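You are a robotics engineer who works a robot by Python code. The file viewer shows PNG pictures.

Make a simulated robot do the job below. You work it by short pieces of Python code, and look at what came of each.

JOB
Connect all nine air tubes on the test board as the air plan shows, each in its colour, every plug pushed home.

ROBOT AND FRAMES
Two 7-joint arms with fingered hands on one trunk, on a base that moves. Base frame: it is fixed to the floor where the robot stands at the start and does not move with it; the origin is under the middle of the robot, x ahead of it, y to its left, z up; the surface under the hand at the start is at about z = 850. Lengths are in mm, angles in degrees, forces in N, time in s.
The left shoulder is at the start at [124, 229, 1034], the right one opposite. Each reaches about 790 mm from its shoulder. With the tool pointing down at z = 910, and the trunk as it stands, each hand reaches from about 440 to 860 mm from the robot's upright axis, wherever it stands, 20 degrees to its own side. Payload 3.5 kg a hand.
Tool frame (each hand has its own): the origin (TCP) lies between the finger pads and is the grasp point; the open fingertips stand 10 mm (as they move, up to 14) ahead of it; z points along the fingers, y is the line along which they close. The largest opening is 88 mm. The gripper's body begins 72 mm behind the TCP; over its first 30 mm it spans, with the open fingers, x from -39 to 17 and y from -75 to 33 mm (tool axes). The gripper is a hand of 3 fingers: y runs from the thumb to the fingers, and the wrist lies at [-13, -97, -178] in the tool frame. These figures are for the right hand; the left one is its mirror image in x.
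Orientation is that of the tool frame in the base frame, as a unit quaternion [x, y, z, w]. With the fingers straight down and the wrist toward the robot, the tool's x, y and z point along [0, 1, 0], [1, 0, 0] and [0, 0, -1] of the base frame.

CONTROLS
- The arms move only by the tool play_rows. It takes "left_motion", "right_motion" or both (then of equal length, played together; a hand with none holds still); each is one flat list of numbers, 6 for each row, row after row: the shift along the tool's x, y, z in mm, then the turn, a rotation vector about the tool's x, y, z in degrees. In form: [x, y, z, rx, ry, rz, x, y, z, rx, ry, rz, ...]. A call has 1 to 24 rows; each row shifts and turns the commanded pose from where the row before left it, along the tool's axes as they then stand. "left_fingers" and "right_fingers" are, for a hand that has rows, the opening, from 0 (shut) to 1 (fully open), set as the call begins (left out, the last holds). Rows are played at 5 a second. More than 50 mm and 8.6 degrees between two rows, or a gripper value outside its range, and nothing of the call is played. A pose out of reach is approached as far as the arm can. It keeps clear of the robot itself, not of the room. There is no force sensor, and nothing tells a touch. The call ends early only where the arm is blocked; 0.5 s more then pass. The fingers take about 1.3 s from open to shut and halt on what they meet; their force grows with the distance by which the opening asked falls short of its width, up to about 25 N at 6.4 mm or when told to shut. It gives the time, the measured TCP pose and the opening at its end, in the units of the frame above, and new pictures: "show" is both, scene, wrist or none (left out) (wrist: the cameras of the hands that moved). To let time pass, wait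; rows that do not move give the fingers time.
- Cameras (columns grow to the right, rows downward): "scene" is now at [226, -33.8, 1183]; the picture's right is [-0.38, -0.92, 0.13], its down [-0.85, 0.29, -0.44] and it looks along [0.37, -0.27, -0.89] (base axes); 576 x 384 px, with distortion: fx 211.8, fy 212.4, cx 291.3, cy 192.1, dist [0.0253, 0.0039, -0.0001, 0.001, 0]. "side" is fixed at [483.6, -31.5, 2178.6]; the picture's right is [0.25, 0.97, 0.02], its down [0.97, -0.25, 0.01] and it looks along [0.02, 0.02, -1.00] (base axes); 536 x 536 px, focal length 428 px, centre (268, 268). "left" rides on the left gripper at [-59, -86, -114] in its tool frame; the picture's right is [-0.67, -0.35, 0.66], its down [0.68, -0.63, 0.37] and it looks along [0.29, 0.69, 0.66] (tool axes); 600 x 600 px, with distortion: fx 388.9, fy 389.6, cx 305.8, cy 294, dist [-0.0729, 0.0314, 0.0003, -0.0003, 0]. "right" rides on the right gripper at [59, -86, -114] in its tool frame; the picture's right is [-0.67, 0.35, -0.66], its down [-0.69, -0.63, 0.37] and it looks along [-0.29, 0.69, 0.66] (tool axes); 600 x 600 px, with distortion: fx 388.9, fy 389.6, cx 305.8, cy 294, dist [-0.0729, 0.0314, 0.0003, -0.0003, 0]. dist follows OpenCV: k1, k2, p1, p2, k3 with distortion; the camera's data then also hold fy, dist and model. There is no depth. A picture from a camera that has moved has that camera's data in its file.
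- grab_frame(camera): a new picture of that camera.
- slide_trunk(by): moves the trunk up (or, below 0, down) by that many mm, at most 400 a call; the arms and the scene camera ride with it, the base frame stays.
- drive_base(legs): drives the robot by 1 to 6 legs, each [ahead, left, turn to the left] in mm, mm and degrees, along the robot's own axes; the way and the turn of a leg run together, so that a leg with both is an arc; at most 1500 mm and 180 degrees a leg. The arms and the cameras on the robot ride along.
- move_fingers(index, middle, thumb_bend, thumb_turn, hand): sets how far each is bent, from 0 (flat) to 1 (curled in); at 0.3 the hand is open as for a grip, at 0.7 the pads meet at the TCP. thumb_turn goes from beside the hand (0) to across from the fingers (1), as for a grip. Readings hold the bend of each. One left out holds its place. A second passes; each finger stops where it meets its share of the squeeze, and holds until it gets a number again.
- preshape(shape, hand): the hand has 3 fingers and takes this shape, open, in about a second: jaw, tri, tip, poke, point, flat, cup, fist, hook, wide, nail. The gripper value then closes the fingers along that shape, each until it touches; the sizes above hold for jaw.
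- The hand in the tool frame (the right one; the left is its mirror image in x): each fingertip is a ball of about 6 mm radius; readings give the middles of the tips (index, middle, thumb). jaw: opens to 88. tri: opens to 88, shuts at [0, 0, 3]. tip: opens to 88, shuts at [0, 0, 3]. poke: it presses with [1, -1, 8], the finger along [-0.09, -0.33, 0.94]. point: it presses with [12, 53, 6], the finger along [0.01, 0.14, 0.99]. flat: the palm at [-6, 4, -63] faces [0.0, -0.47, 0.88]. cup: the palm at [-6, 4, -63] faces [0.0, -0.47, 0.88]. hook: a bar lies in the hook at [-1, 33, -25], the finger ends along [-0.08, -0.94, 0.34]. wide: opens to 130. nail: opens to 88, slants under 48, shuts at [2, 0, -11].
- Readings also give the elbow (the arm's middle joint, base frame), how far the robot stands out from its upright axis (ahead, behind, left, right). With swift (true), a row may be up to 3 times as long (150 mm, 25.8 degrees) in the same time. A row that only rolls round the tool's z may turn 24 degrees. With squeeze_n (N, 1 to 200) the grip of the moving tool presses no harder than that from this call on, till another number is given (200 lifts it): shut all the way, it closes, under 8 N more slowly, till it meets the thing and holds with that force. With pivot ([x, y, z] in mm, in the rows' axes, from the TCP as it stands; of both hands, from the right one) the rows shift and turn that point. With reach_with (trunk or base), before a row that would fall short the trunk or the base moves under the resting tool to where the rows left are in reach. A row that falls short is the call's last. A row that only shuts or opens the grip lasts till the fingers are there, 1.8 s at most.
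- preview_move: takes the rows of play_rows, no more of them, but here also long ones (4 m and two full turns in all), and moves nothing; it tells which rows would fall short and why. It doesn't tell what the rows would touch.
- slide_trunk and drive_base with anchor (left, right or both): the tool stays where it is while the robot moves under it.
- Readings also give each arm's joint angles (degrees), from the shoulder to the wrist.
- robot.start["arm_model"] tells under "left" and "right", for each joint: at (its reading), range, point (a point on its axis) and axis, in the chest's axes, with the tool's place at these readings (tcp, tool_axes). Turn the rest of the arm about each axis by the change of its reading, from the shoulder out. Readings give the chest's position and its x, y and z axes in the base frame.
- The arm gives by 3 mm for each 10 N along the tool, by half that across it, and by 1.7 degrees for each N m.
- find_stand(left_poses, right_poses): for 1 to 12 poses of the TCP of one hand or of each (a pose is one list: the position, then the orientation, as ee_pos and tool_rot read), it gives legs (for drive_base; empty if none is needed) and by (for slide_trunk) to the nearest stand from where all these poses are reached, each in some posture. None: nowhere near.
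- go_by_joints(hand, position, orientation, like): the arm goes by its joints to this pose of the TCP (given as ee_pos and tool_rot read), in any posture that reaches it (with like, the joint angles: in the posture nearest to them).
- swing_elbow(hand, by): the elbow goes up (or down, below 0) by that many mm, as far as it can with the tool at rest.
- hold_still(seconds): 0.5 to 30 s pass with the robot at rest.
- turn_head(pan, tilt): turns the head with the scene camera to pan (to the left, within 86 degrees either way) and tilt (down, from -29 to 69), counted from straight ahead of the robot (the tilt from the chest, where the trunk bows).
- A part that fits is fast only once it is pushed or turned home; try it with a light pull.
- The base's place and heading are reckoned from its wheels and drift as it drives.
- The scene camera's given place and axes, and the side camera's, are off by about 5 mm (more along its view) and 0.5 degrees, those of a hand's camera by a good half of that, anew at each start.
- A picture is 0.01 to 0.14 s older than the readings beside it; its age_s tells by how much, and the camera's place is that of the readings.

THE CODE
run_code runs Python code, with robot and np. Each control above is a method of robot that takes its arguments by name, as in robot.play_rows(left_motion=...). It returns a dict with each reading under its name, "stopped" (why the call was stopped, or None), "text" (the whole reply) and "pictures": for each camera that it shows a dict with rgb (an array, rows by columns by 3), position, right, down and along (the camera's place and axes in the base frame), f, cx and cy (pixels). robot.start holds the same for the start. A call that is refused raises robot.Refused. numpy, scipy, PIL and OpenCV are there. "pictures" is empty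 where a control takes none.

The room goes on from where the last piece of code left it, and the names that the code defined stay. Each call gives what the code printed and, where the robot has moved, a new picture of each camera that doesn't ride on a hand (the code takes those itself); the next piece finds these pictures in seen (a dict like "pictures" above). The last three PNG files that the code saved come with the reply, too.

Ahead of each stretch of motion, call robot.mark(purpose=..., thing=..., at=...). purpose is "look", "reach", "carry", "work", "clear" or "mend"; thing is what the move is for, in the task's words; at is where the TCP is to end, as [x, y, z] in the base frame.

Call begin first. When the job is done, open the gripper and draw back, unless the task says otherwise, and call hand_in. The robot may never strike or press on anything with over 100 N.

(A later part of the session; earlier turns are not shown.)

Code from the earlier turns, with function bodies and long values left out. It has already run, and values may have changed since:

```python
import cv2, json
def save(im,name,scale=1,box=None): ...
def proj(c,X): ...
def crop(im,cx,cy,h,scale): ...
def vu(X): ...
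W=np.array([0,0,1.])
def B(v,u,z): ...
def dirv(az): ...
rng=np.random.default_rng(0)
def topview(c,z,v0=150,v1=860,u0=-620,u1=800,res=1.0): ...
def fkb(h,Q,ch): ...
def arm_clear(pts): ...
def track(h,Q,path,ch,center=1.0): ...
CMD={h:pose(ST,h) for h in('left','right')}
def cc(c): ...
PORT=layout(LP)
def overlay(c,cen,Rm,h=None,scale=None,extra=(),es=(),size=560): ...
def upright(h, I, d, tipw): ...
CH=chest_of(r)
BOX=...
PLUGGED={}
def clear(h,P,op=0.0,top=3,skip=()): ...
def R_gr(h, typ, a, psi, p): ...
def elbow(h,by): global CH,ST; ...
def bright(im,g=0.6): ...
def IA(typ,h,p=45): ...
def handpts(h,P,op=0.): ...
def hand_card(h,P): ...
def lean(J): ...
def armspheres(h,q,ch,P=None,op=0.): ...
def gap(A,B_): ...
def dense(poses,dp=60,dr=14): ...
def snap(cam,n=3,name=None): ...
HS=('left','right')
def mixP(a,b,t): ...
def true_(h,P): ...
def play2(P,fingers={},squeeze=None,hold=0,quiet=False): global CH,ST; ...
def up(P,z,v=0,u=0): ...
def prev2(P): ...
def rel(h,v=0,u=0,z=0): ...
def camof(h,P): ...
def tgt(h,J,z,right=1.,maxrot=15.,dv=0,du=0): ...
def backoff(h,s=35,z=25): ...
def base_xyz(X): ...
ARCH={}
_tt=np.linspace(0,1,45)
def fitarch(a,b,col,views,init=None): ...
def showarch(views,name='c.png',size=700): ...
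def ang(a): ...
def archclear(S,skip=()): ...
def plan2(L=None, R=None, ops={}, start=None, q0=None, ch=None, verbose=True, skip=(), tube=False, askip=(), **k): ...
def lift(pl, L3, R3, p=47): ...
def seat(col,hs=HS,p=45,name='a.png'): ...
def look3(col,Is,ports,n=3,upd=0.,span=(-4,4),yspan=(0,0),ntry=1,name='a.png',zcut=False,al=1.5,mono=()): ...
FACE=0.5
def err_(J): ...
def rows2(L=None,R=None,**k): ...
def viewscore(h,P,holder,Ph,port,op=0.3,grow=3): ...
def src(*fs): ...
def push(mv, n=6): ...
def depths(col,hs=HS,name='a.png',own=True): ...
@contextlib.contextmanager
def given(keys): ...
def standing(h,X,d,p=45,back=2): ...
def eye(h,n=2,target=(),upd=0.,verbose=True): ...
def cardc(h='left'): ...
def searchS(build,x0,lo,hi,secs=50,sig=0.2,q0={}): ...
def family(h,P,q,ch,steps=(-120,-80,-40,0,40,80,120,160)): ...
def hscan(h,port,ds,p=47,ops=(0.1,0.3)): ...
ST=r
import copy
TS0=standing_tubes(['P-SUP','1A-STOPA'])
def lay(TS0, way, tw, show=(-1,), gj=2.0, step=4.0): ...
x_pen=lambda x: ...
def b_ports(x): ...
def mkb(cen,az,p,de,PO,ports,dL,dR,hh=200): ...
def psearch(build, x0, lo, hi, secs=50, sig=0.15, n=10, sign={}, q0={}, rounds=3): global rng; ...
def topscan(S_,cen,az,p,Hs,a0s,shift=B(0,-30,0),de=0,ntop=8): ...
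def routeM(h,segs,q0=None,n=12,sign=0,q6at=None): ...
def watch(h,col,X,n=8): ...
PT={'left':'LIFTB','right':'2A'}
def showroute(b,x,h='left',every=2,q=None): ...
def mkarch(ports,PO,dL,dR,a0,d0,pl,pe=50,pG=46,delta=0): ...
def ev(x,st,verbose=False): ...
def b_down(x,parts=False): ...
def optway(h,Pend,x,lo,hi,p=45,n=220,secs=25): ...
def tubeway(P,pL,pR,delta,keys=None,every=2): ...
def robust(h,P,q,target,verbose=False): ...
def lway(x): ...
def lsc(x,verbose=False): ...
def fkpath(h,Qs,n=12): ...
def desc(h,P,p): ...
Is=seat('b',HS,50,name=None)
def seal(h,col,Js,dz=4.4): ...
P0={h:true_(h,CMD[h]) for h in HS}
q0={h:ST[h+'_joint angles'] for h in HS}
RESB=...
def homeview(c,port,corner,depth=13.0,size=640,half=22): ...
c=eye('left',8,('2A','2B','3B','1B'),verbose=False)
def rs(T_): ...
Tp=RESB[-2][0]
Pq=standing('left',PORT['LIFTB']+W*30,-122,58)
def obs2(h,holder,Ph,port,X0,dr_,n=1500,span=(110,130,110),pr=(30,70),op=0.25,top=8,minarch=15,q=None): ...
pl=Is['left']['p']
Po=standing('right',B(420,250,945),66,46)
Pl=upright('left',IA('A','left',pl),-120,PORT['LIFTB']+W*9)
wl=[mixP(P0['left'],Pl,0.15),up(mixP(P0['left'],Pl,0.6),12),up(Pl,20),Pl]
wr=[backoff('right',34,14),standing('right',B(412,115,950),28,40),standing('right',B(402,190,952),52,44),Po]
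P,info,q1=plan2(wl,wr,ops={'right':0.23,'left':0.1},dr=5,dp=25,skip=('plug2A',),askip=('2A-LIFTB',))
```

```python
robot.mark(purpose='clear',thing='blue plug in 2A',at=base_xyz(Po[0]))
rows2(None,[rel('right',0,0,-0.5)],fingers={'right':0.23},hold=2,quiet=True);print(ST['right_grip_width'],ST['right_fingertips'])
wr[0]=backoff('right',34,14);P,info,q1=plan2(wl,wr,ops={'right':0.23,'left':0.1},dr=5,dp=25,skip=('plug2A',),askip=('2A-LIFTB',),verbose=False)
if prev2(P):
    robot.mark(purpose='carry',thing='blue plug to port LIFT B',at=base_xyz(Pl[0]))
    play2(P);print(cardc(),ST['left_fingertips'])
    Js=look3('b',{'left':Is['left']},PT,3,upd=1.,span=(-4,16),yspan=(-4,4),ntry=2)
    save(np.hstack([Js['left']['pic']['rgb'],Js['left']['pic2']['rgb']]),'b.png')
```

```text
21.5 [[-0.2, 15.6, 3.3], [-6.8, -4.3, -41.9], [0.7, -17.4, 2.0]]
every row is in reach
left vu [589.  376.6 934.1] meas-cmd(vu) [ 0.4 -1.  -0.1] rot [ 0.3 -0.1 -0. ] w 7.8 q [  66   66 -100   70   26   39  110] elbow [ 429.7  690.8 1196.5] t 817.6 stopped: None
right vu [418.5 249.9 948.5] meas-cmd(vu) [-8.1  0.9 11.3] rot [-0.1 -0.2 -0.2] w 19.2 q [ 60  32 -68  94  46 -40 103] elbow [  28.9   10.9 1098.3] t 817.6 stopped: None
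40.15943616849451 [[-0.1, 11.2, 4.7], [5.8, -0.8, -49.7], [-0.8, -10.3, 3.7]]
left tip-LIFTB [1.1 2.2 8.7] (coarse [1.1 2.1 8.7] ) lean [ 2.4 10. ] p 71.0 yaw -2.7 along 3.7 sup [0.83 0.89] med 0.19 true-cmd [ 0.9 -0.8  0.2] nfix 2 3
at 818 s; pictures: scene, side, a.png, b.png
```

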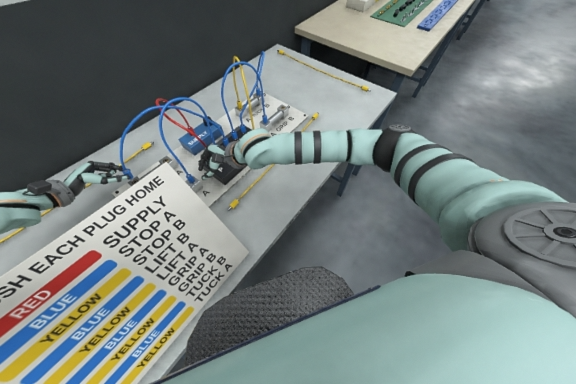

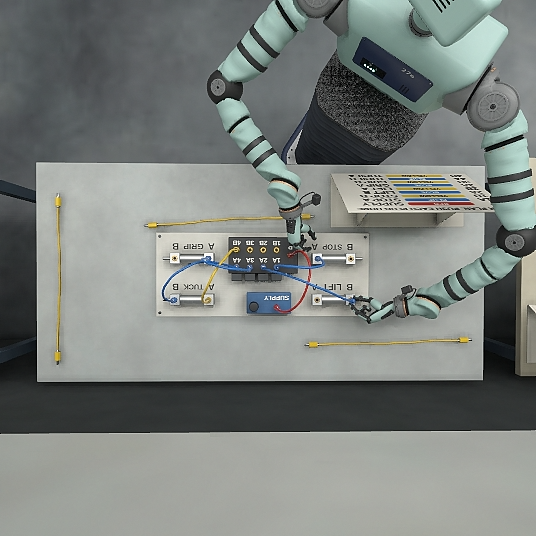

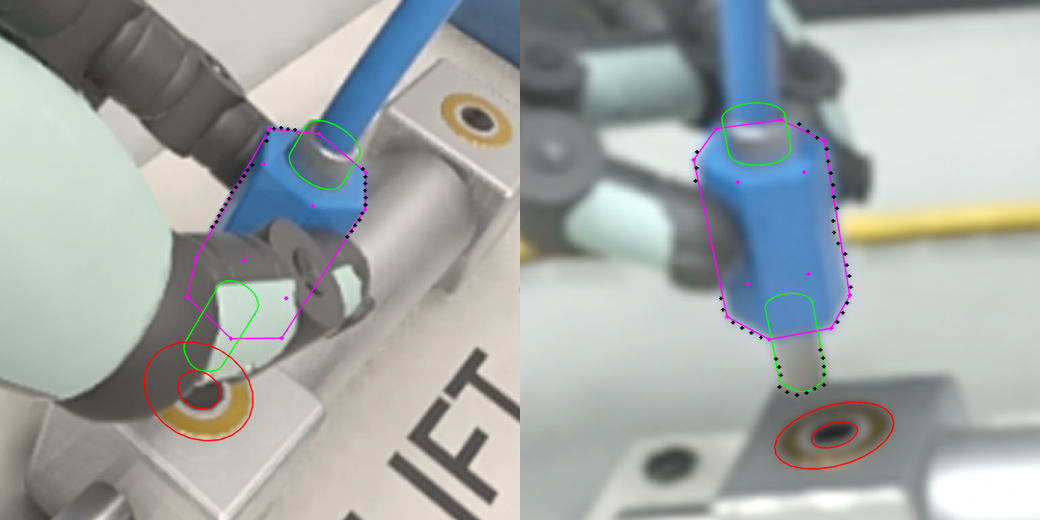

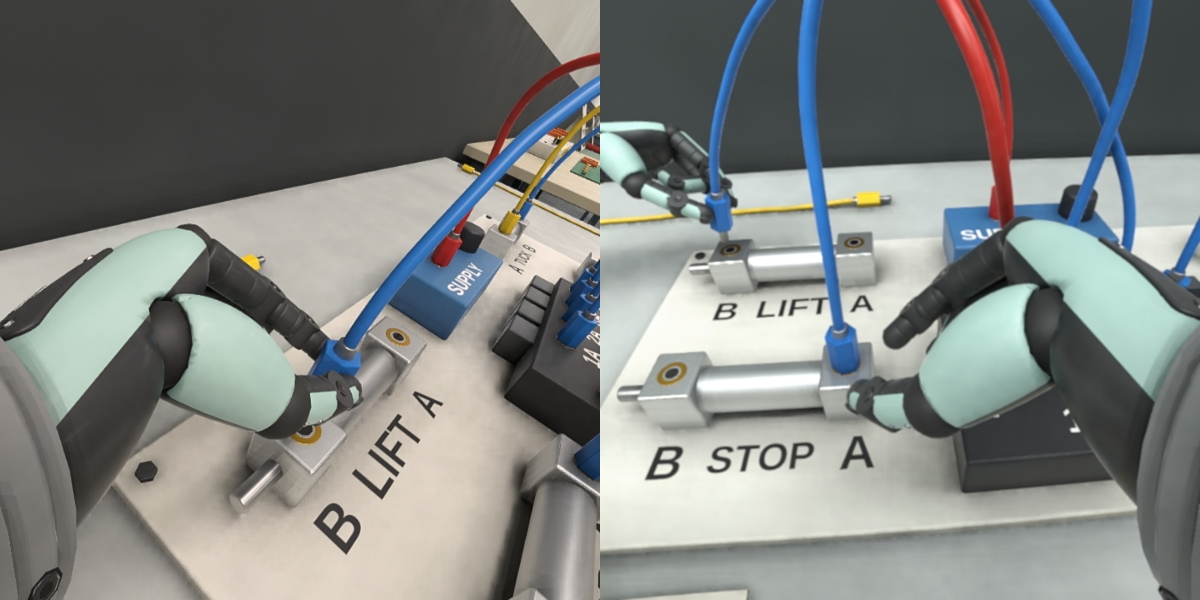

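```python
J=Js['left'];q=ST['left_joint angles']
for f in(0.,0.5,1.,1.4):
    T_=tgt('left',J,1.5,f);T=track('left',q,dense([true_('left',CMD['left']),T_,up(T_,-22)],10,3),CH);pts=fkb('left',T['Q'],CH)[2][0]
    print(f,T['Q'][0].round(),'card',T['card'][0].round(),'wrist z',pts[5,2].round(),clear('left',up(T_,-15),0.25,3))
family('left',true_('left',CMD['left']),q,CH,(0,20,40,60))
```

```text
0.0 [ 61.  62. -97.  64.  23.  40. 110.] card 15.0 wrist z 980.0 [('index/lift', 10.4), ('thumb/lift', 10.8), ('middle/lift', 13.3)]
0.5 [ 58.  60. -93.  60.  23.  47. 107.] card 1.0 wrist z 963.0 [('thumb/lift', 10.3), ('index/lift', 11.1), ('middle/lift', 11.1)]
1.0 [ 54.  57. -90.  55.  22.  54. 106.] card -14.0 wrist z 946.0 [('middle/lift', 8.7), ('thumb/lift', 9.7), ('index/lift', 11.5)]
1.4 [ 52.  55. -89.  50.  21.  60. 104.] card -27.0 wrist z 931.0 [('middle/lift', 6.5), ('thumb/lift', 9.0), ('index/lift', 11.6)]
    0 [  66   66 -100   70   26   39  110] elbow z 1195 card 40
    20 [  75   63 -118   69   42   45   99] elbow z 1214 card 58
    40 [  83   58 -136   68   56   54   91] elbow z 1233 card 72
    60 [  86   56 -143   68   60   58   88] elbow z 1239 card 76
at 818 s; pictures: none, as the robot has not moved
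```

```python
robot.mark(purpose='work',thing='blue plug into port LIFT B',at=base_xyz(tgt('left',J,-13,1.)[0]))
elbow('left',42);print(cardc())
T_=tgt('left',J,FACE+2.2,0.75);T=track('left',ST['left_joint angles'],dense([true_('left',CMD['left']),T_,up(T_,-22)],10,3),CH);print(T['Q'][0].round(),T['card'][0].round())
rows2([mixP(true_('left',CMD['left']),T_,0.6),T_],None,fingers={'left':0},squeeze=18);print(cardc(),ST['left_fingertips'])
Js=look3('b',Js,PT,3,span=(0,8))
```

```text
left vu [589.  377.1 934.5] meas-cmd(vu) [ 0.5 -0.6  0.3] rot [0.2 0.  0.2] w 7.8 q [  81   61 -130   70   52   51   93] elbow [ 442.9  645.  1231. ] t 819.0 stopped: None
70.21145420078813
[  61.   58. -104.   57.   33.   54.  100.] 7.0
left vu [589.1 379.3 928.8] meas-cmd(vu) [ 0.7 -0.2  0.8] rot [-0.  -0.  -0.1] w 9.4 q [  75   58 -127   63   50   61   91] elbow [ 442.5  644.9 1201.2] t 820.6 stopped: None
47.31817340322158 [[-0.3, 9.9, 2.7], [5.8, -0.8, -49.7], [-0.2, -12.6, 1.9]]
left tip-LIFTB [2.5 2.  2.8] (coarse [2.5 1.7 2.7] ) lean [5.5 4. ] p 74.9 yaw 0.8 along 4.1 sup [0.89 0.89] med 0.21 true-cmd [1.4 0.  0.6] nfix 1 3
at 821 s; pictures: scene, side, a.png
```

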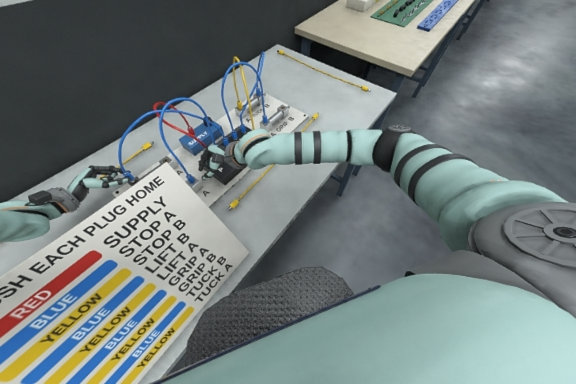

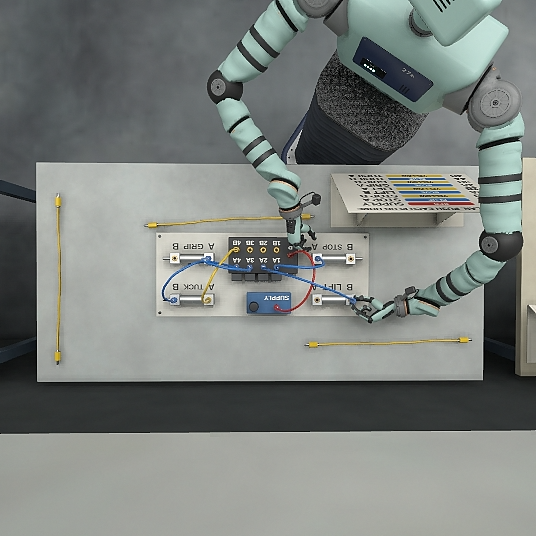

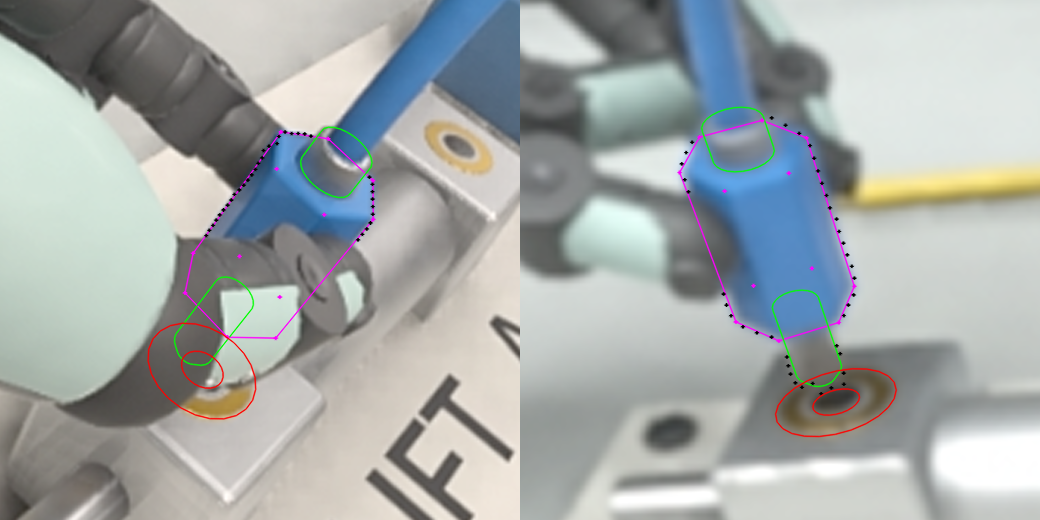

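```python
J=Js['left'];rows2([tgt('left',J,FACE+1.6,0.2,dv=-0.4,du=-0.5)],None,quiet=True)
Js=look3('b',Js,PT,3,span=(0,4));J=Js['left'];e,z,ln=err_(J)
if np.hypot(*e)<1.4 and z<2.8:
    rows2([tgt('left',J,FACE+x,0.15,dv=-0.2,du=-0.3) for x in(0.7,-0.6,-2.0)],None,quiet=True);Js=look3('b',Js,PT,3,span=(0,0),zcut=True)
print(cardc(),ST['left_fingertips'])
```

```text
left tip-LIFTB [-0.6 -0.4  2.1] (coarse [-0.7 -0.7  1.9] ) lean [4.5 4.6] p 76.0 yaw 0.2 along 3.1 sup [0.87 0.89] med 0.18 true-cmd [ 1.  -1.1 -0.4] nfix 3 3
left tip-LIFTB [ 0.5  0.4 -0.2] (coarse [ 0.3 -0.2 -0.3] ) lean [4.4 4.8] p 77.1 yaw 0.2 along 2.8 sup [0.89 0.85] med 0.22 true-cmd [ 1.5 -1.2  0.5] nfix 2 3
40.628346422750354 [[-1.2, 10.7, 3.1], [5.8, -0.8, -49.7], [-0.5, -11.7, 2.5]]
at 824 s; pictures: scene, side, a.png
```

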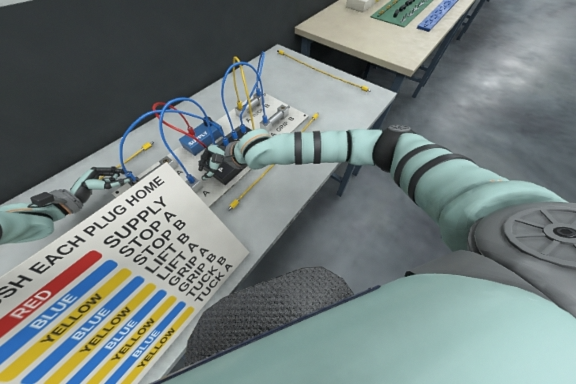

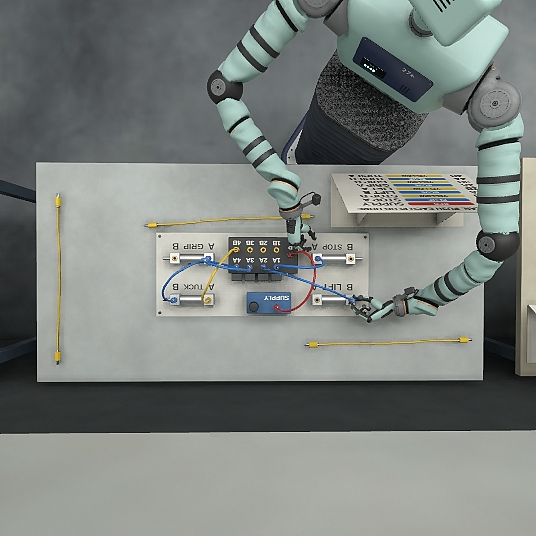

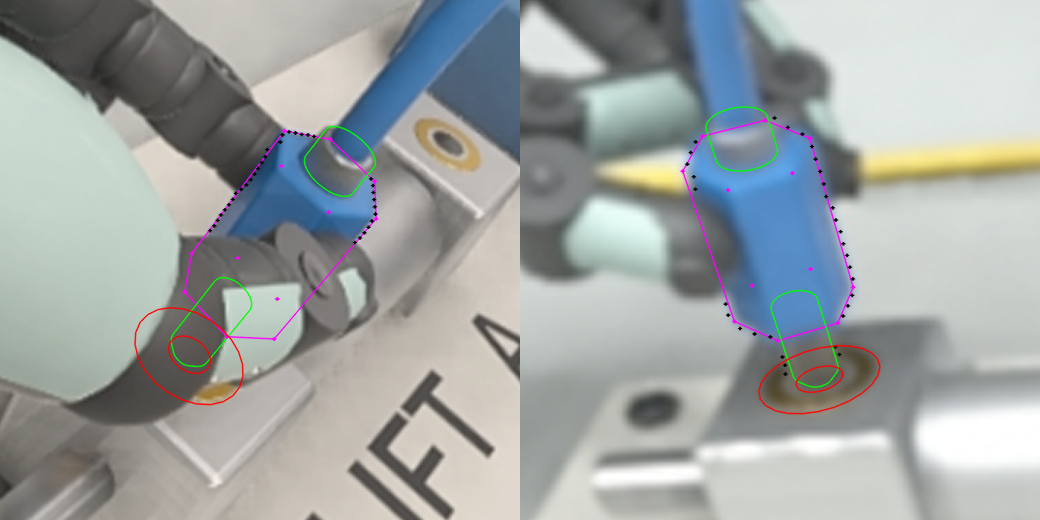

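```python
rows2([rel('left',0.6,0.7,-0.3),rel('left',1.2,1.4,-0.9),rel('left',1.6,1.9,-1.8)],None,quiet=True);Js=look3('b',Js,PT,3,span=(-4,0),zcut=True);print(cardc(),ST['left_fingertips'])
```

```text
left tip-LIFTB [ 0.3 -0.1 -1.5] (coarse [ 0.2 -0.5 -1.8] ) lean [3.5 1.4] p 73.8 yaw 0.9 along 2.6 sup [0.87 0.88] med 0.15 true-cmd [ 0.3 -1.9  0.8] nfix 3 3
39.04825464673357 [[-1.2, 10.7, 3.1], [5.8, -0.8, -49.7], [-0.5, -11.7, 2.5]]
at 824 s; pictures: scene, side, a.png
```

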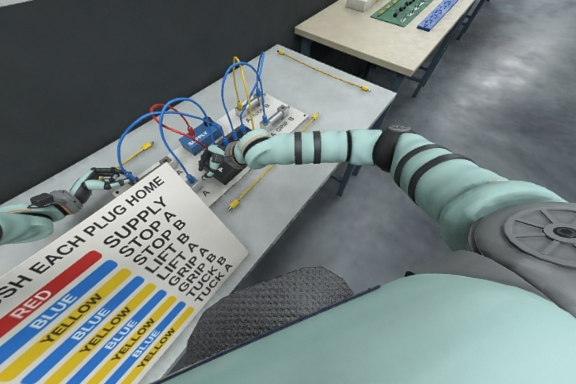

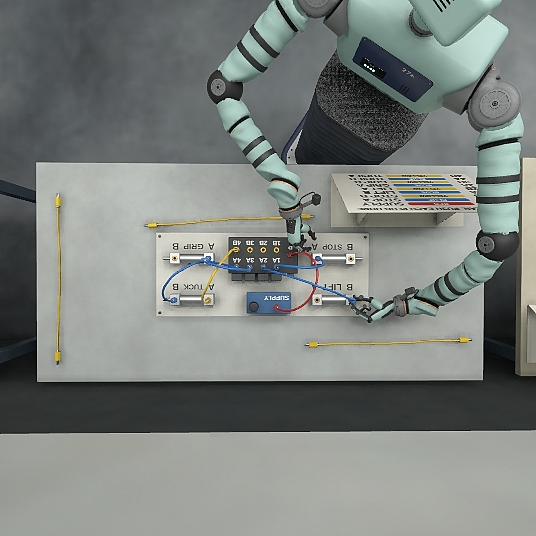

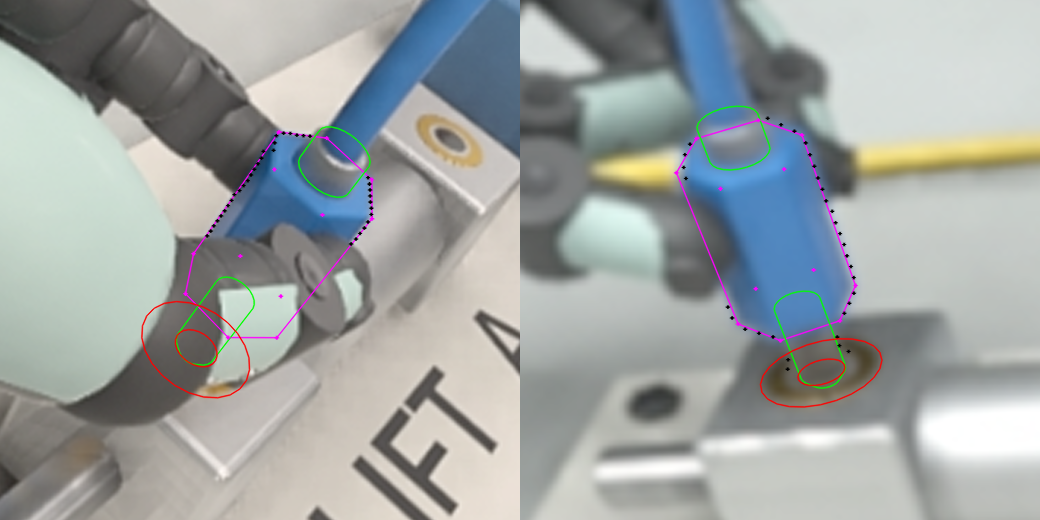

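```python
rows2([rel('left',1.0,0.5,-1.6),rel('left',1.7,0.9,-3.6)],None,quiet=True);Js=look3('b',Js,PT,3,span=(-4,0),zcut=True);e,z,ln=err_(Js['left']);print(cardc(),ST['left_fingertips'])
if z<-3 and ln<4:
    l_=lean(Js['left']);push({'left':(l_[0]*0.4,l_[1]*0.4,17.5)});print(ST['left_fingertips'],cardc())
    D=depths('b',('left',))
```

```text
left tip-LIFTB [ 0.5 -0.3 -3.7] (coarse [ 0.2 -0.6 -3.8] ) lean [-0.5  0.4] p 71.0 yaw -2.1 along 2.0 sup [0.77 0.86] med 0.21 true-cmd [ 0.4 -1.4  1.7] nfix 1 3
35.165679514889774 [[-0.1, 10.7, 3.4], [5.8, -0.8, -49.7], [-1.0, -9.6, 3.2]]
left vu [591.8 380.6 908.7] meas-cmd(vu) [ 1.9 -0.2  7.9] rot [-0.3 -0.4  0.6] w 6.6 q [  70   54 -125   55   48   66   93] elbow [ 435.4  634.4 1169.6] t 826.8 stopped: None
[[-0.6, 10.5, 3.5], [5.8, -0.8, -49.7], [-6.8, -8.9, 2.1]] 22.083486587650725
LIFTB depth 8.3 lean [-2.7  1.3] sup 0.69 med 0.23 [24, 30]
    left true-cmd [ 1.8 -1.8  7.6] nfix 1 3
at 827 s; pictures: scene, side, a.png
```

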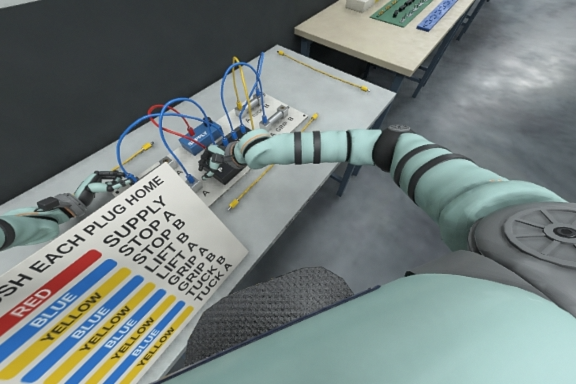

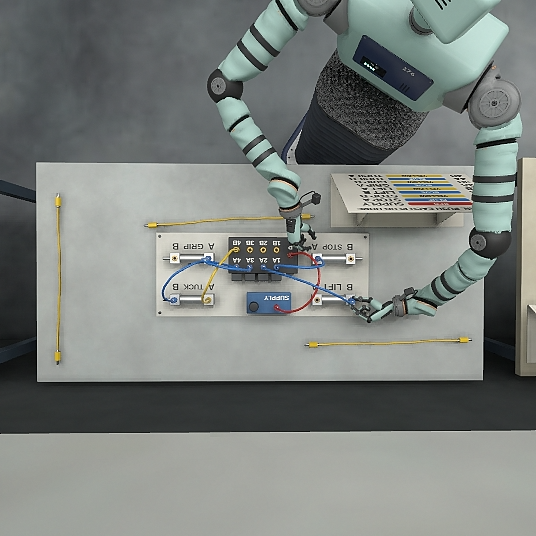

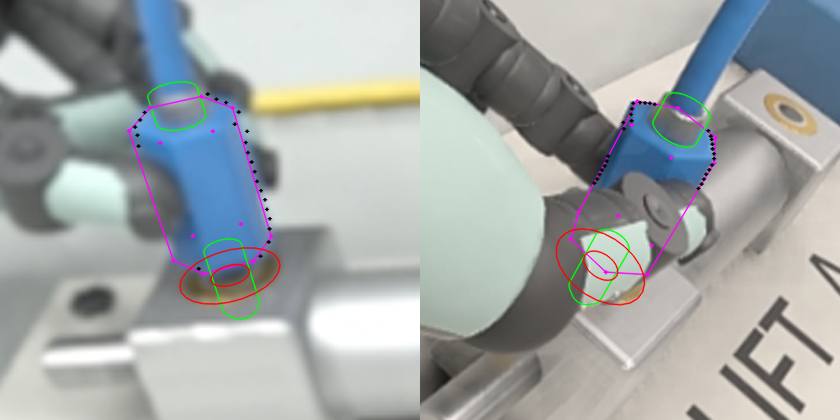

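```python
rows2([rel('left',-1.0,0.5,-0.5),rel('left',-2.0,1.0,-2.0),rel('left',-2.4,1.2,-4.0),rel('left',-2.4,1.2,-6.0)],None);print(ST['left_fingertips'],cardc())
D=depths('b',('left',))
```

```text
left vu [590.6 380.9 903.7] meas-cmd(vu) [ 3.1 -1.1  8.9] rot [-0.5 -0.5  0.6] w 6.8 q [  69   54 -125   54   48   66   92] elbow [ 435.6  636.9 1168.6] t 827.8 stopped: None
[[-0.6, 10.5, 3.5], [5.8, -0.8, -49.7], [-8.4, -8.9, 2.2]] 18.728673190170852
LIFTB depth 13.3 lean [-1.5  0.9] sup 0.71 med 0.40 [21, 29]
    left true-cmd [ 3.  -1.9  7.9] nfix 1 2
at 828 s; pictures: scene, side, a.png
```

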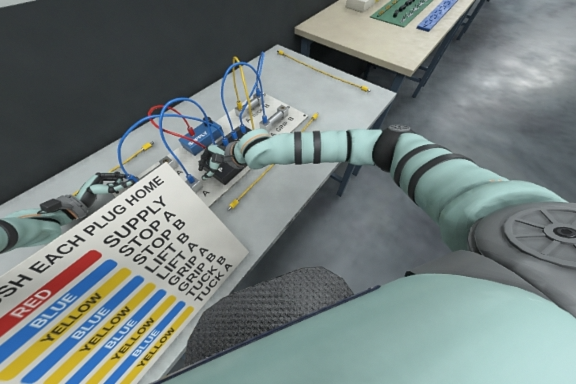

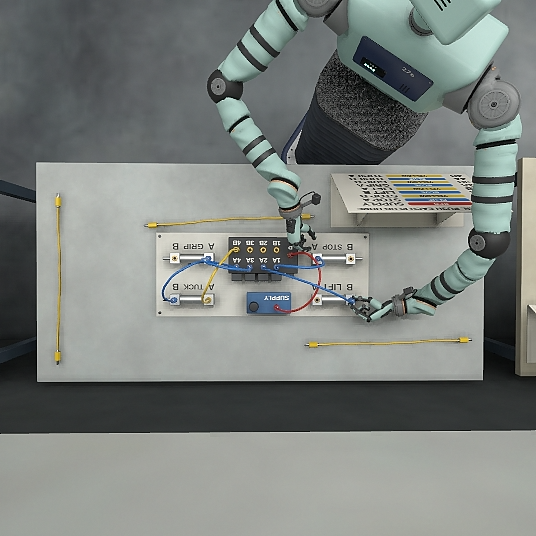

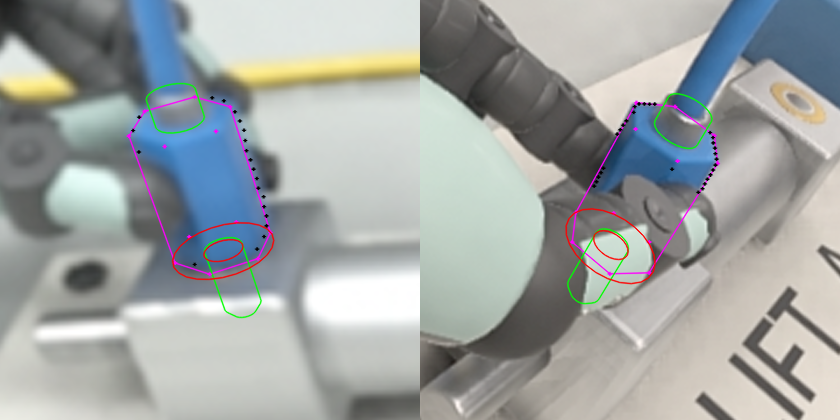

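```python
push({'left':(-0.3,0.1,2.5)},2);D=depths('b',('left',));print(ST['left_fingertips'],cardc());c=eye('right',5,('LIFTB','LIFTA','STOPB'),verbose=False);im1=homeview(c,'LIFTB',0,size=500)
if D['left']>12.6:
    rows2([rel('left',v_,0,z) for v_,z in((0.6,5),(1.4,10),(2.2,14.5))],None);print(ST['left_fingertips'])
    D=depths('b',('left',));c=eye('right',5,('LIFTB','LIFTA','STOPB'),verbose=False);save(np.hstack([im1,homeview(c,'LIFTB',0,size=500)]),'b.png')
```

```text
left vu [589.6 381.8 902. ] meas-cmd(vu) [ 2.4 -0.3  9.7] rot [-0.5 -0.5  0.7] w 6.9 q [  68   53 -124   54   48   67   92] elbow [ 434.4  632.5 1164.1] t 828.5 stopped: None
LIFTB depth 13.4 lean [-1.4  0.8] sup 0.69 med 0.22 [20, 26]
    left true-cmd [ 3.  -1.6  9.1] nfix 1 2
[[-0.6, 10.5, 3.5], [5.8, -0.8, -49.7], [-8.6, -9.4, 1.7]] 16.330005277643977
left vu [589.9 381.5 905.1] meas-cmd(vu) [ 0.5 -0.6 -1.7] rot [-0.1  0.1  0.1] w 7.0 q [  70   55 -125   57   48   65   92] elbow [ 435.7  638.3 1175.5] t 829.4 stopped: None
[[-0.3, 11.1, 3.9], [5.8, -0.8, -49.7], [-5.8, -9.1, 2.0]]
LIFTB depth 13.5 lean [-0.7  1.1] sup 0.73 med 0.29 [25, 22]
    left true-cmd [ 0.7 -0.6 -0.8] nfix 1 2
at 829 s; pictures: scene, side, a.png, b.png
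```

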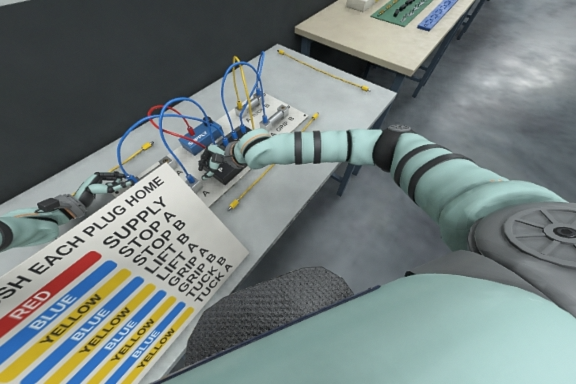

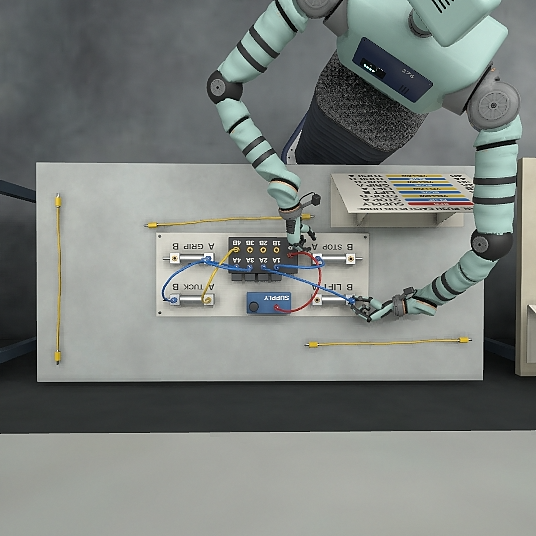

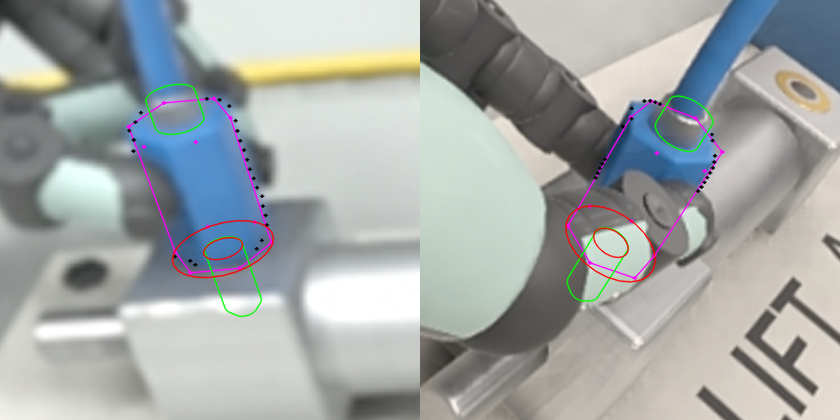

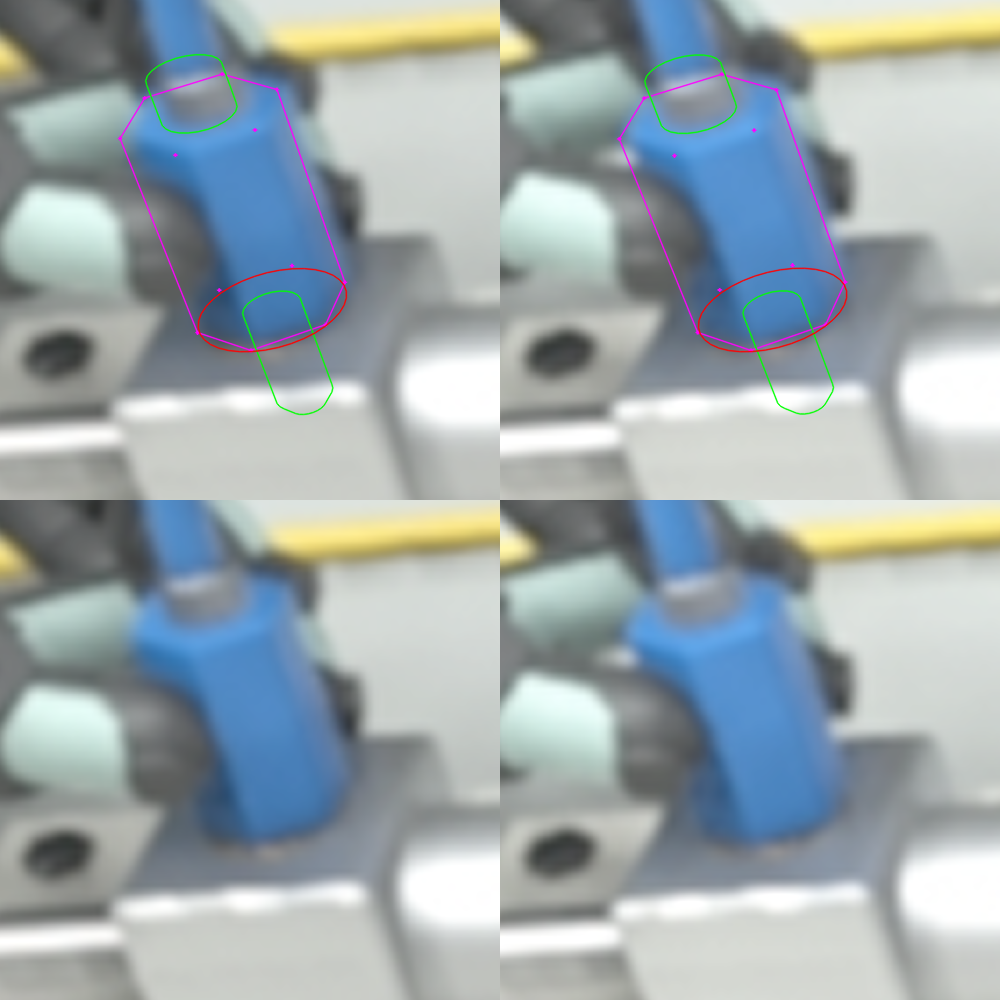

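```python
PLUGGED['LIFTB']='b'
sc=snap('scene',4);sd=snap('side',4);C={h:eye(h,3,('LIFTA','STOPB'),verbose=False) for h in HS};VW=[sd,sc,C['left'],C['right']]
res=lay(TS0,[(PORT['2A']+W*13.5,x) for x in [B(598,262,988),B(625,320,965),B(615,360,940),PORT['LIFTB']+W*25]],lambda ch:73+2*ang(ch+110.5));Tp=res[-1][0]
fitarch('P','SUP','r',VW,rs(Tp[0]));fitarch('2A','LIFTB','b',VW,rs(Tp[2]));fitarch('1A','STOPA','b',VW,ARCH['1A-STOPA']['X']);showarch([sd,sc])
for k_ in('1A-STOPA','P-SUP','2A-LIFTB'): print(k_,[vu(x).round().astype(int).tolist() for x in ARCH[k_]['X'][::4]])
hscan('left','LIFTA',range(-190,-89,15));hscan('right','2B',range(15,91,15));hscan('right','1B',range(15,91,15));hscan('left','STOPB',range(-160,-109,15))
```

```text
R [490. 110. 910.] L [625. 320. 965.] pull on top R [3. 9.] L [-12. -21.] tw 13 [(0, 2, [548, 205, 1099], 185)]
  R [490. 110. 910.] L [615. 360. 940.] pull on top R [14. 20.] L [-10. -30.] tw 17 [(0, 2, [562, 236, 1078], 366)]
  R [490. 110. 910.] L [588. 376. 920.] pull on top R [16. 27.] L [ -4. -31.] tw 20 [(0, 2, [557, 255, 1066], 484)]
P SUP cost 508 apex [ 527.6  254.2 1071.4]
2A LIFTB cost 169 apex [ 538.5  252.1 1069.8]
1A STOPA cost 284 apex [ 487.3  209.  1111.7]
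1A-STOPA [[490, 150, 928], [490, 146, 970], [490, 142, 1016], [487, 146, 1057], [486, 163, 1090], [487, 192, 1110], [487, 226, 1108], [485, 254, 1085], [479, 268, 1050], [472, 271, 1009], [466, 273, 967], [464, 274, 926]]
P-SUP [[454, 192, 928], [452, 199, 975], [452, 216, 1021], [462, 238, 1049], [485, 253, 1064], [518, 256, 1071], [554, 246, 1068], [584, 226, 1057], [603, 199, 1041], [610, 173, 1017], [611, 156, 976], [610, 150, 931]]
2A-LIFTB [[490, 110, 928], [493, 116, 965], [500, 133, 997], [508, 159, 1025], [517, 190, 1049], [528, 225, 1066], [542, 261, 1069], [557, 297, 1056], [571, 328, 1033], [582, 353, 1002], [587, 369, 965], [588, 376, 926]]
left LIFTA -190 [(('index/lift', 30.7), 57, '2A-LIFTB'), (('index/lift', 8.9), 49, '2A-LIFTB'), (('thumb/lift', 9.4), 49, '2A-LIFTB')] 291
left LIFTA -175 [(('index/lift', 30.7), 41, '2A-LIFTB'), (('index/lift', 8.9), 31, '2A-LIFTB'), (('thumb/lift', 9.4), 31, '2A-LIFTB')] 270
left LIFTA -160 [(('index/lift', 30.7), 29, '2A-LIFTB'), (('index/lift', 8.9), 15, '2A-LIFTB'), (('thumb/lift', 9.4), 15, '2A-LIFTB')] 241
left LIFTA -145 [(('index/lift', 30.7), 19, '2A-LIFTB'), (('index/lift', 8.9), 8, '2A-LIFTB'), (('index/lift', 9.0), 8, '2A-LIFTB')] 212
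left LIFTA -130 [(('index/lift', 30.7), -1, '2A-LIFTB'), (('index/lift', 8.9), 2, '2A-LIFTB'), (('index/lift', 8.9), 2, '2A-LIFTB')] 185
left LIFTA -115 [(('index/lift', 30.7), -15, '2A-LIFTB'), (('index/lift', 8.9), -6, '2A-LIFTB'), (('index/lift', 9.2), -6, '2A-LIFTB')] 161
left LIFTA -100 [(('index/lift', 30.7), -7, '2A-LIFTB'), (('index/lift', 8.9), -5, '2A-LIFTB'), (('index/lift', 9.6), -5, '2A-LIFTB')] 141
right 2B 15 [(('index/manifold', 30.7), 41, '2A-LIFTB'), (('index/manifold', 8.9), 43, '2A-LIFTB'), (('index/manifold', 8.9), 40, '4B-TUCKA')] 106
right 2B 30 [(('index/manifold', 30.7), 38, '2A-LIFTB'), (('index/manifold', 8.9), 37, '4B-TUCKA'), (('index/manifold', 8.9), 35, '4B-TUCKA')] 128
right 2B 45 [(('index/plug2A', 30.6), 25, '4B-TUCKA'), (('index/manifold', 8.9), 23, '4B-TUCKA'), (('index/manifold', 8.9), 23, '4B-TUCKA')] 153
right 2B 60 [(('middle/plug4B', 27.2), 9, '4B-TUCKA'), (('index/manifold', 8.9), 6, '4B-TUCKA'), (('index/manifold', 8.9), 6, '4B-TUCKA')] 182
right 2B 75 [(('middle/plug4B', 27.0), -10, '4B-TUCKA'), (('palm/plug4B', 6.5), -9, '4B-TUCKA'), (('palm/plug4B', 6.5), -9, '4B-TUCKA')] 212
right 2B 90 [(('index/plug2A', 25.3), -8, '4B-TUCKA'), (('index/manifold', 8.9), -5, '4B-TUCKA'), (('index/manifold', 8.9), -5, '4B-TUCKA')] 239
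right 1B 15 [(('thumb/plugP', 21.5), 28, 'P-SUP'), (('index/manifold', 8.9), 31, 'P-SUP'), (('index/manifold', 8.9), 26, 'P-SUP')] 67
right 1B 30 [(('thumb/plugP', 23.8), 31, 'P-SUP'), (('index/manifold', 8.9), 33, 'P-SUP'), (('index/manifold', 8.9), 31, 'P-SUP')] 89
right 1B 45 [(('thumb/plugP', 26.6), 34, 'P-SUP'), (('index/manifold', 8.9), 36, 'P-SUP'), (('index/manifold', 8.9), 34, '1A-STOPA')] 113
right 1B 60 [(('index/plug1A', 28.7), 33, '1A-STOPA'), (('index/manifold', 8.9), 32, '4B-TUCKA'), (('index/manifold', 8.9), 30, '2A-LIFTB')] 142
right 1B 75 [(('index/plug1A', 27.5), 26, '4B-TUCKA'), (('index/manifold', 8.9), 23, '4B-TUCKA'), (('index/manifold', 8.9), 23, '4B-TUCKA')] 172
right 1B 90 [(('index/plug1A', 25.2), 19, '3A-GRIPA'), (('index/manifold', 8.9), 17, '3A-GRIPA'), (('index/manifold', 8.9), 17, '2A-LIFTB')] 200
left STOPB -160 [(('index/stop', 30.7), 28, '2A-LIFTB'), (('index/stop', 8.9), 28, '2A-LIFTB'), (('index/stop', 8.9), 28, '2A-LIFTB')] 124
left STOPB -145 [(('index/stop', 30.7), 43, '2A-LIFTB'), (('index/stop', 8.9), 41, '2A-LIFTB'), (('index/stop', 8.9), 41, '2A-LIFTB')] 98
left STOPB -130 [(('index/stop', 30.7), 63, '2A-LIFTB'), (('index/stop', 8.9), 61, '2A-LIFTB'), (('index/stop', 8.9), 61, '2A-LIFTB')] 73
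left STOPB -115 [(('index/stop', 30.7), 80, '2A-LIFTB'), (('index/stop', 8.9), 78, '2A-LIFTB'), (('index/stop', 9.2), 78, '2A-LIFTB')] 50
at 829 s; pictures: c.png
```

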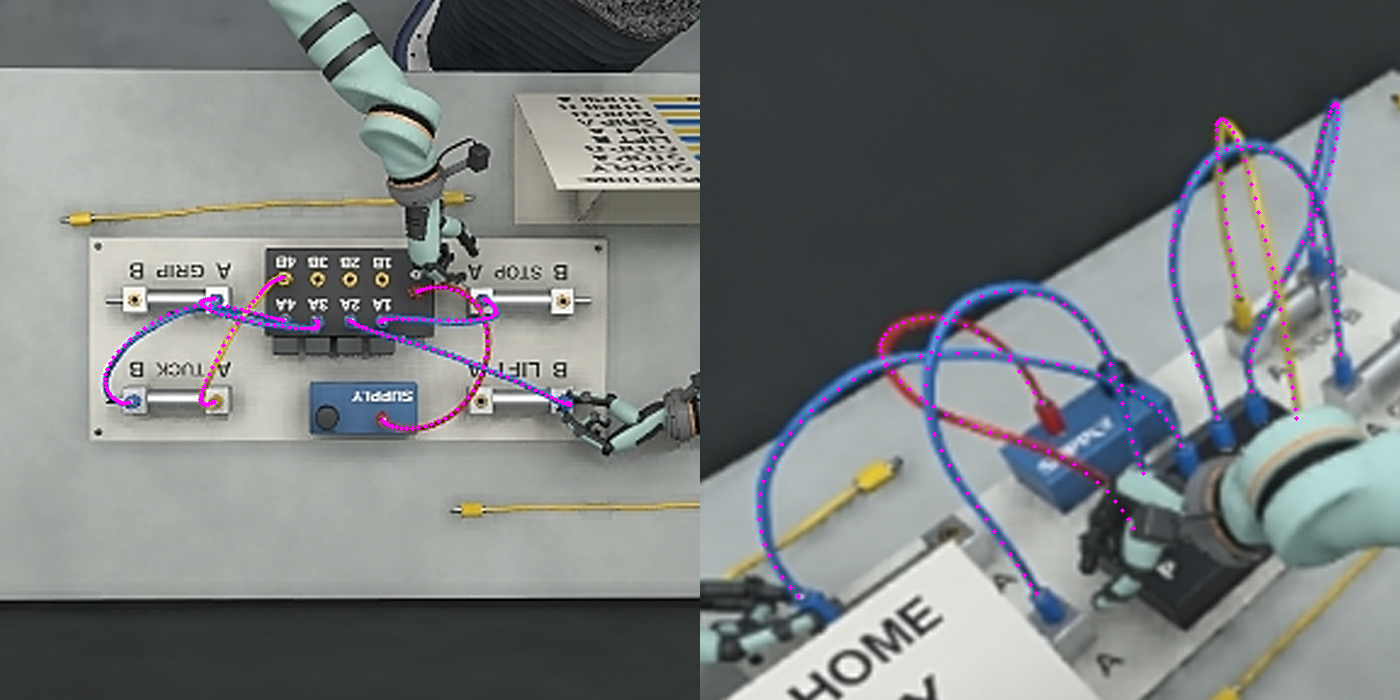

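```python
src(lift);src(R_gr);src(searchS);print(BOX)
save(topview(cc(sd)|{'rgb':sd['rgb']},858,250,480,-330,360,0.5),'a.png')
with given('d'): hscan('right','2B',range(15,76,15))
with given('e'): hscan('right','1B',range(0,76,15))
```

```text
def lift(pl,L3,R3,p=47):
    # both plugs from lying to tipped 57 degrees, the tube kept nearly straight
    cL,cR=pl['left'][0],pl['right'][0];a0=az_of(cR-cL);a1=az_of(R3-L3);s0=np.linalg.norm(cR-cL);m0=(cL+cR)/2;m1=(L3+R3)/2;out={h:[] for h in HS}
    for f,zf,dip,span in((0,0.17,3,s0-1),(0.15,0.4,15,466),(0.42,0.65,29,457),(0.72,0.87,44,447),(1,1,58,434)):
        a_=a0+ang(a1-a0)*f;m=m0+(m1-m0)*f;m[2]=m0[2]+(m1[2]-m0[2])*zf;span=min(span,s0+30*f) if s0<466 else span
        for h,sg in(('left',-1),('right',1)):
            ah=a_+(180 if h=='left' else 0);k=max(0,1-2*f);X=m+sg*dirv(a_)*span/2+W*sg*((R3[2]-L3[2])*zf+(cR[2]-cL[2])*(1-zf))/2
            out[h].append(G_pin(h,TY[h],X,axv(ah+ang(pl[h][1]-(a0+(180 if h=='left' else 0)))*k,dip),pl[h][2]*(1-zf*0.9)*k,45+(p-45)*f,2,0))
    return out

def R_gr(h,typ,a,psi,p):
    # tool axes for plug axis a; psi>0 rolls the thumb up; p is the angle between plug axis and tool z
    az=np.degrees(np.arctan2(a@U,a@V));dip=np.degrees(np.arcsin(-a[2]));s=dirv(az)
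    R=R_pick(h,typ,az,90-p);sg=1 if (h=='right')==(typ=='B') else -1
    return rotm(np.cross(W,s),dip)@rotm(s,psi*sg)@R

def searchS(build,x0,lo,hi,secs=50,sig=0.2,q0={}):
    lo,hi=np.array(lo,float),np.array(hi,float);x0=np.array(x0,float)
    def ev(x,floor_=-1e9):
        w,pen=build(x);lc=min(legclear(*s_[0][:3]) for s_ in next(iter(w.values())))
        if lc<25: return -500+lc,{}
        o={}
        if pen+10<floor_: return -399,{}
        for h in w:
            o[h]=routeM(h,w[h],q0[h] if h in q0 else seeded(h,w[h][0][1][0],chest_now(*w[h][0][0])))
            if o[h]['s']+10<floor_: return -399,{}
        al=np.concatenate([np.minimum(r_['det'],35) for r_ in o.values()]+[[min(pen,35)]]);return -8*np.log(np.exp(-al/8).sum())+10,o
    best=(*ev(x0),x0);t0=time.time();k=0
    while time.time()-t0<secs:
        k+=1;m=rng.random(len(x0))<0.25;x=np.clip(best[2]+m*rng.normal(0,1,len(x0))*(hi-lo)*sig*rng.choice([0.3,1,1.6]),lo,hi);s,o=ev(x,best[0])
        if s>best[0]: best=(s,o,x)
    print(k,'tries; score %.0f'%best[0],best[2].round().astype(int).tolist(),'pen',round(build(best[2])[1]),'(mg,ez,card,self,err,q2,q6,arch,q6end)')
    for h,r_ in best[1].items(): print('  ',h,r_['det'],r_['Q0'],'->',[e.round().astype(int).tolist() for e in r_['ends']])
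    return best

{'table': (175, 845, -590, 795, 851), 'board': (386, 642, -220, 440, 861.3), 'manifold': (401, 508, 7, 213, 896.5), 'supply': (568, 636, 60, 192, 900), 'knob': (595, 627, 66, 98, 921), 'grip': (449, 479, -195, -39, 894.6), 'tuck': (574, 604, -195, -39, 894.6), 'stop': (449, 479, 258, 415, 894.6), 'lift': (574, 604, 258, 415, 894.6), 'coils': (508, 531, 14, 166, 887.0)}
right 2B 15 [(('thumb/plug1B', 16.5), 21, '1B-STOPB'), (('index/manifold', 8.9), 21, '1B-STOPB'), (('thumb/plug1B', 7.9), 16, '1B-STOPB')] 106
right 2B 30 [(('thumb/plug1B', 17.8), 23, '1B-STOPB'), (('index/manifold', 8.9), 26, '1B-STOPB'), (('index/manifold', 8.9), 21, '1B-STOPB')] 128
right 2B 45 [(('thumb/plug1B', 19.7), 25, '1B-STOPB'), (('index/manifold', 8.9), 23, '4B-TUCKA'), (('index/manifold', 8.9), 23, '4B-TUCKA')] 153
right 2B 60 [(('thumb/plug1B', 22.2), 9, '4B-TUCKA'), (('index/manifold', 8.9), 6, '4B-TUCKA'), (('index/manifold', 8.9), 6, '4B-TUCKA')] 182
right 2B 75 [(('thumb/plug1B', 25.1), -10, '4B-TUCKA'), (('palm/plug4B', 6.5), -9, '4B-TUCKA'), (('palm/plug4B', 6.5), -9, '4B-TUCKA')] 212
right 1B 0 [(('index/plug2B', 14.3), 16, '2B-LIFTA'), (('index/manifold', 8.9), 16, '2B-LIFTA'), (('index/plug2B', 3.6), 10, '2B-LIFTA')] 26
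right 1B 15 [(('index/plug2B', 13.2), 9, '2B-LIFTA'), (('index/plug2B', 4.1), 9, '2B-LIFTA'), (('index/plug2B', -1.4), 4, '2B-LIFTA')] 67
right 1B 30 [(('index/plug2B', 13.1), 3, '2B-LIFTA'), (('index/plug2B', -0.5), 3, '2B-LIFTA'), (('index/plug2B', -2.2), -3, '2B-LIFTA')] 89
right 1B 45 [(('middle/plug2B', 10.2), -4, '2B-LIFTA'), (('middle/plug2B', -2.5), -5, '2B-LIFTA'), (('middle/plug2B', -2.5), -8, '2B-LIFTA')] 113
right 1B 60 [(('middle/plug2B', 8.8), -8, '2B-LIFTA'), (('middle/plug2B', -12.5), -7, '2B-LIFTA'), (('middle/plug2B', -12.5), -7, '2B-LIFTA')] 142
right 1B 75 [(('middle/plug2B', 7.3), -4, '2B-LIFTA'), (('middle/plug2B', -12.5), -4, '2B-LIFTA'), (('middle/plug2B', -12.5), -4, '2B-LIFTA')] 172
at 829 s; pictures: a.png
```

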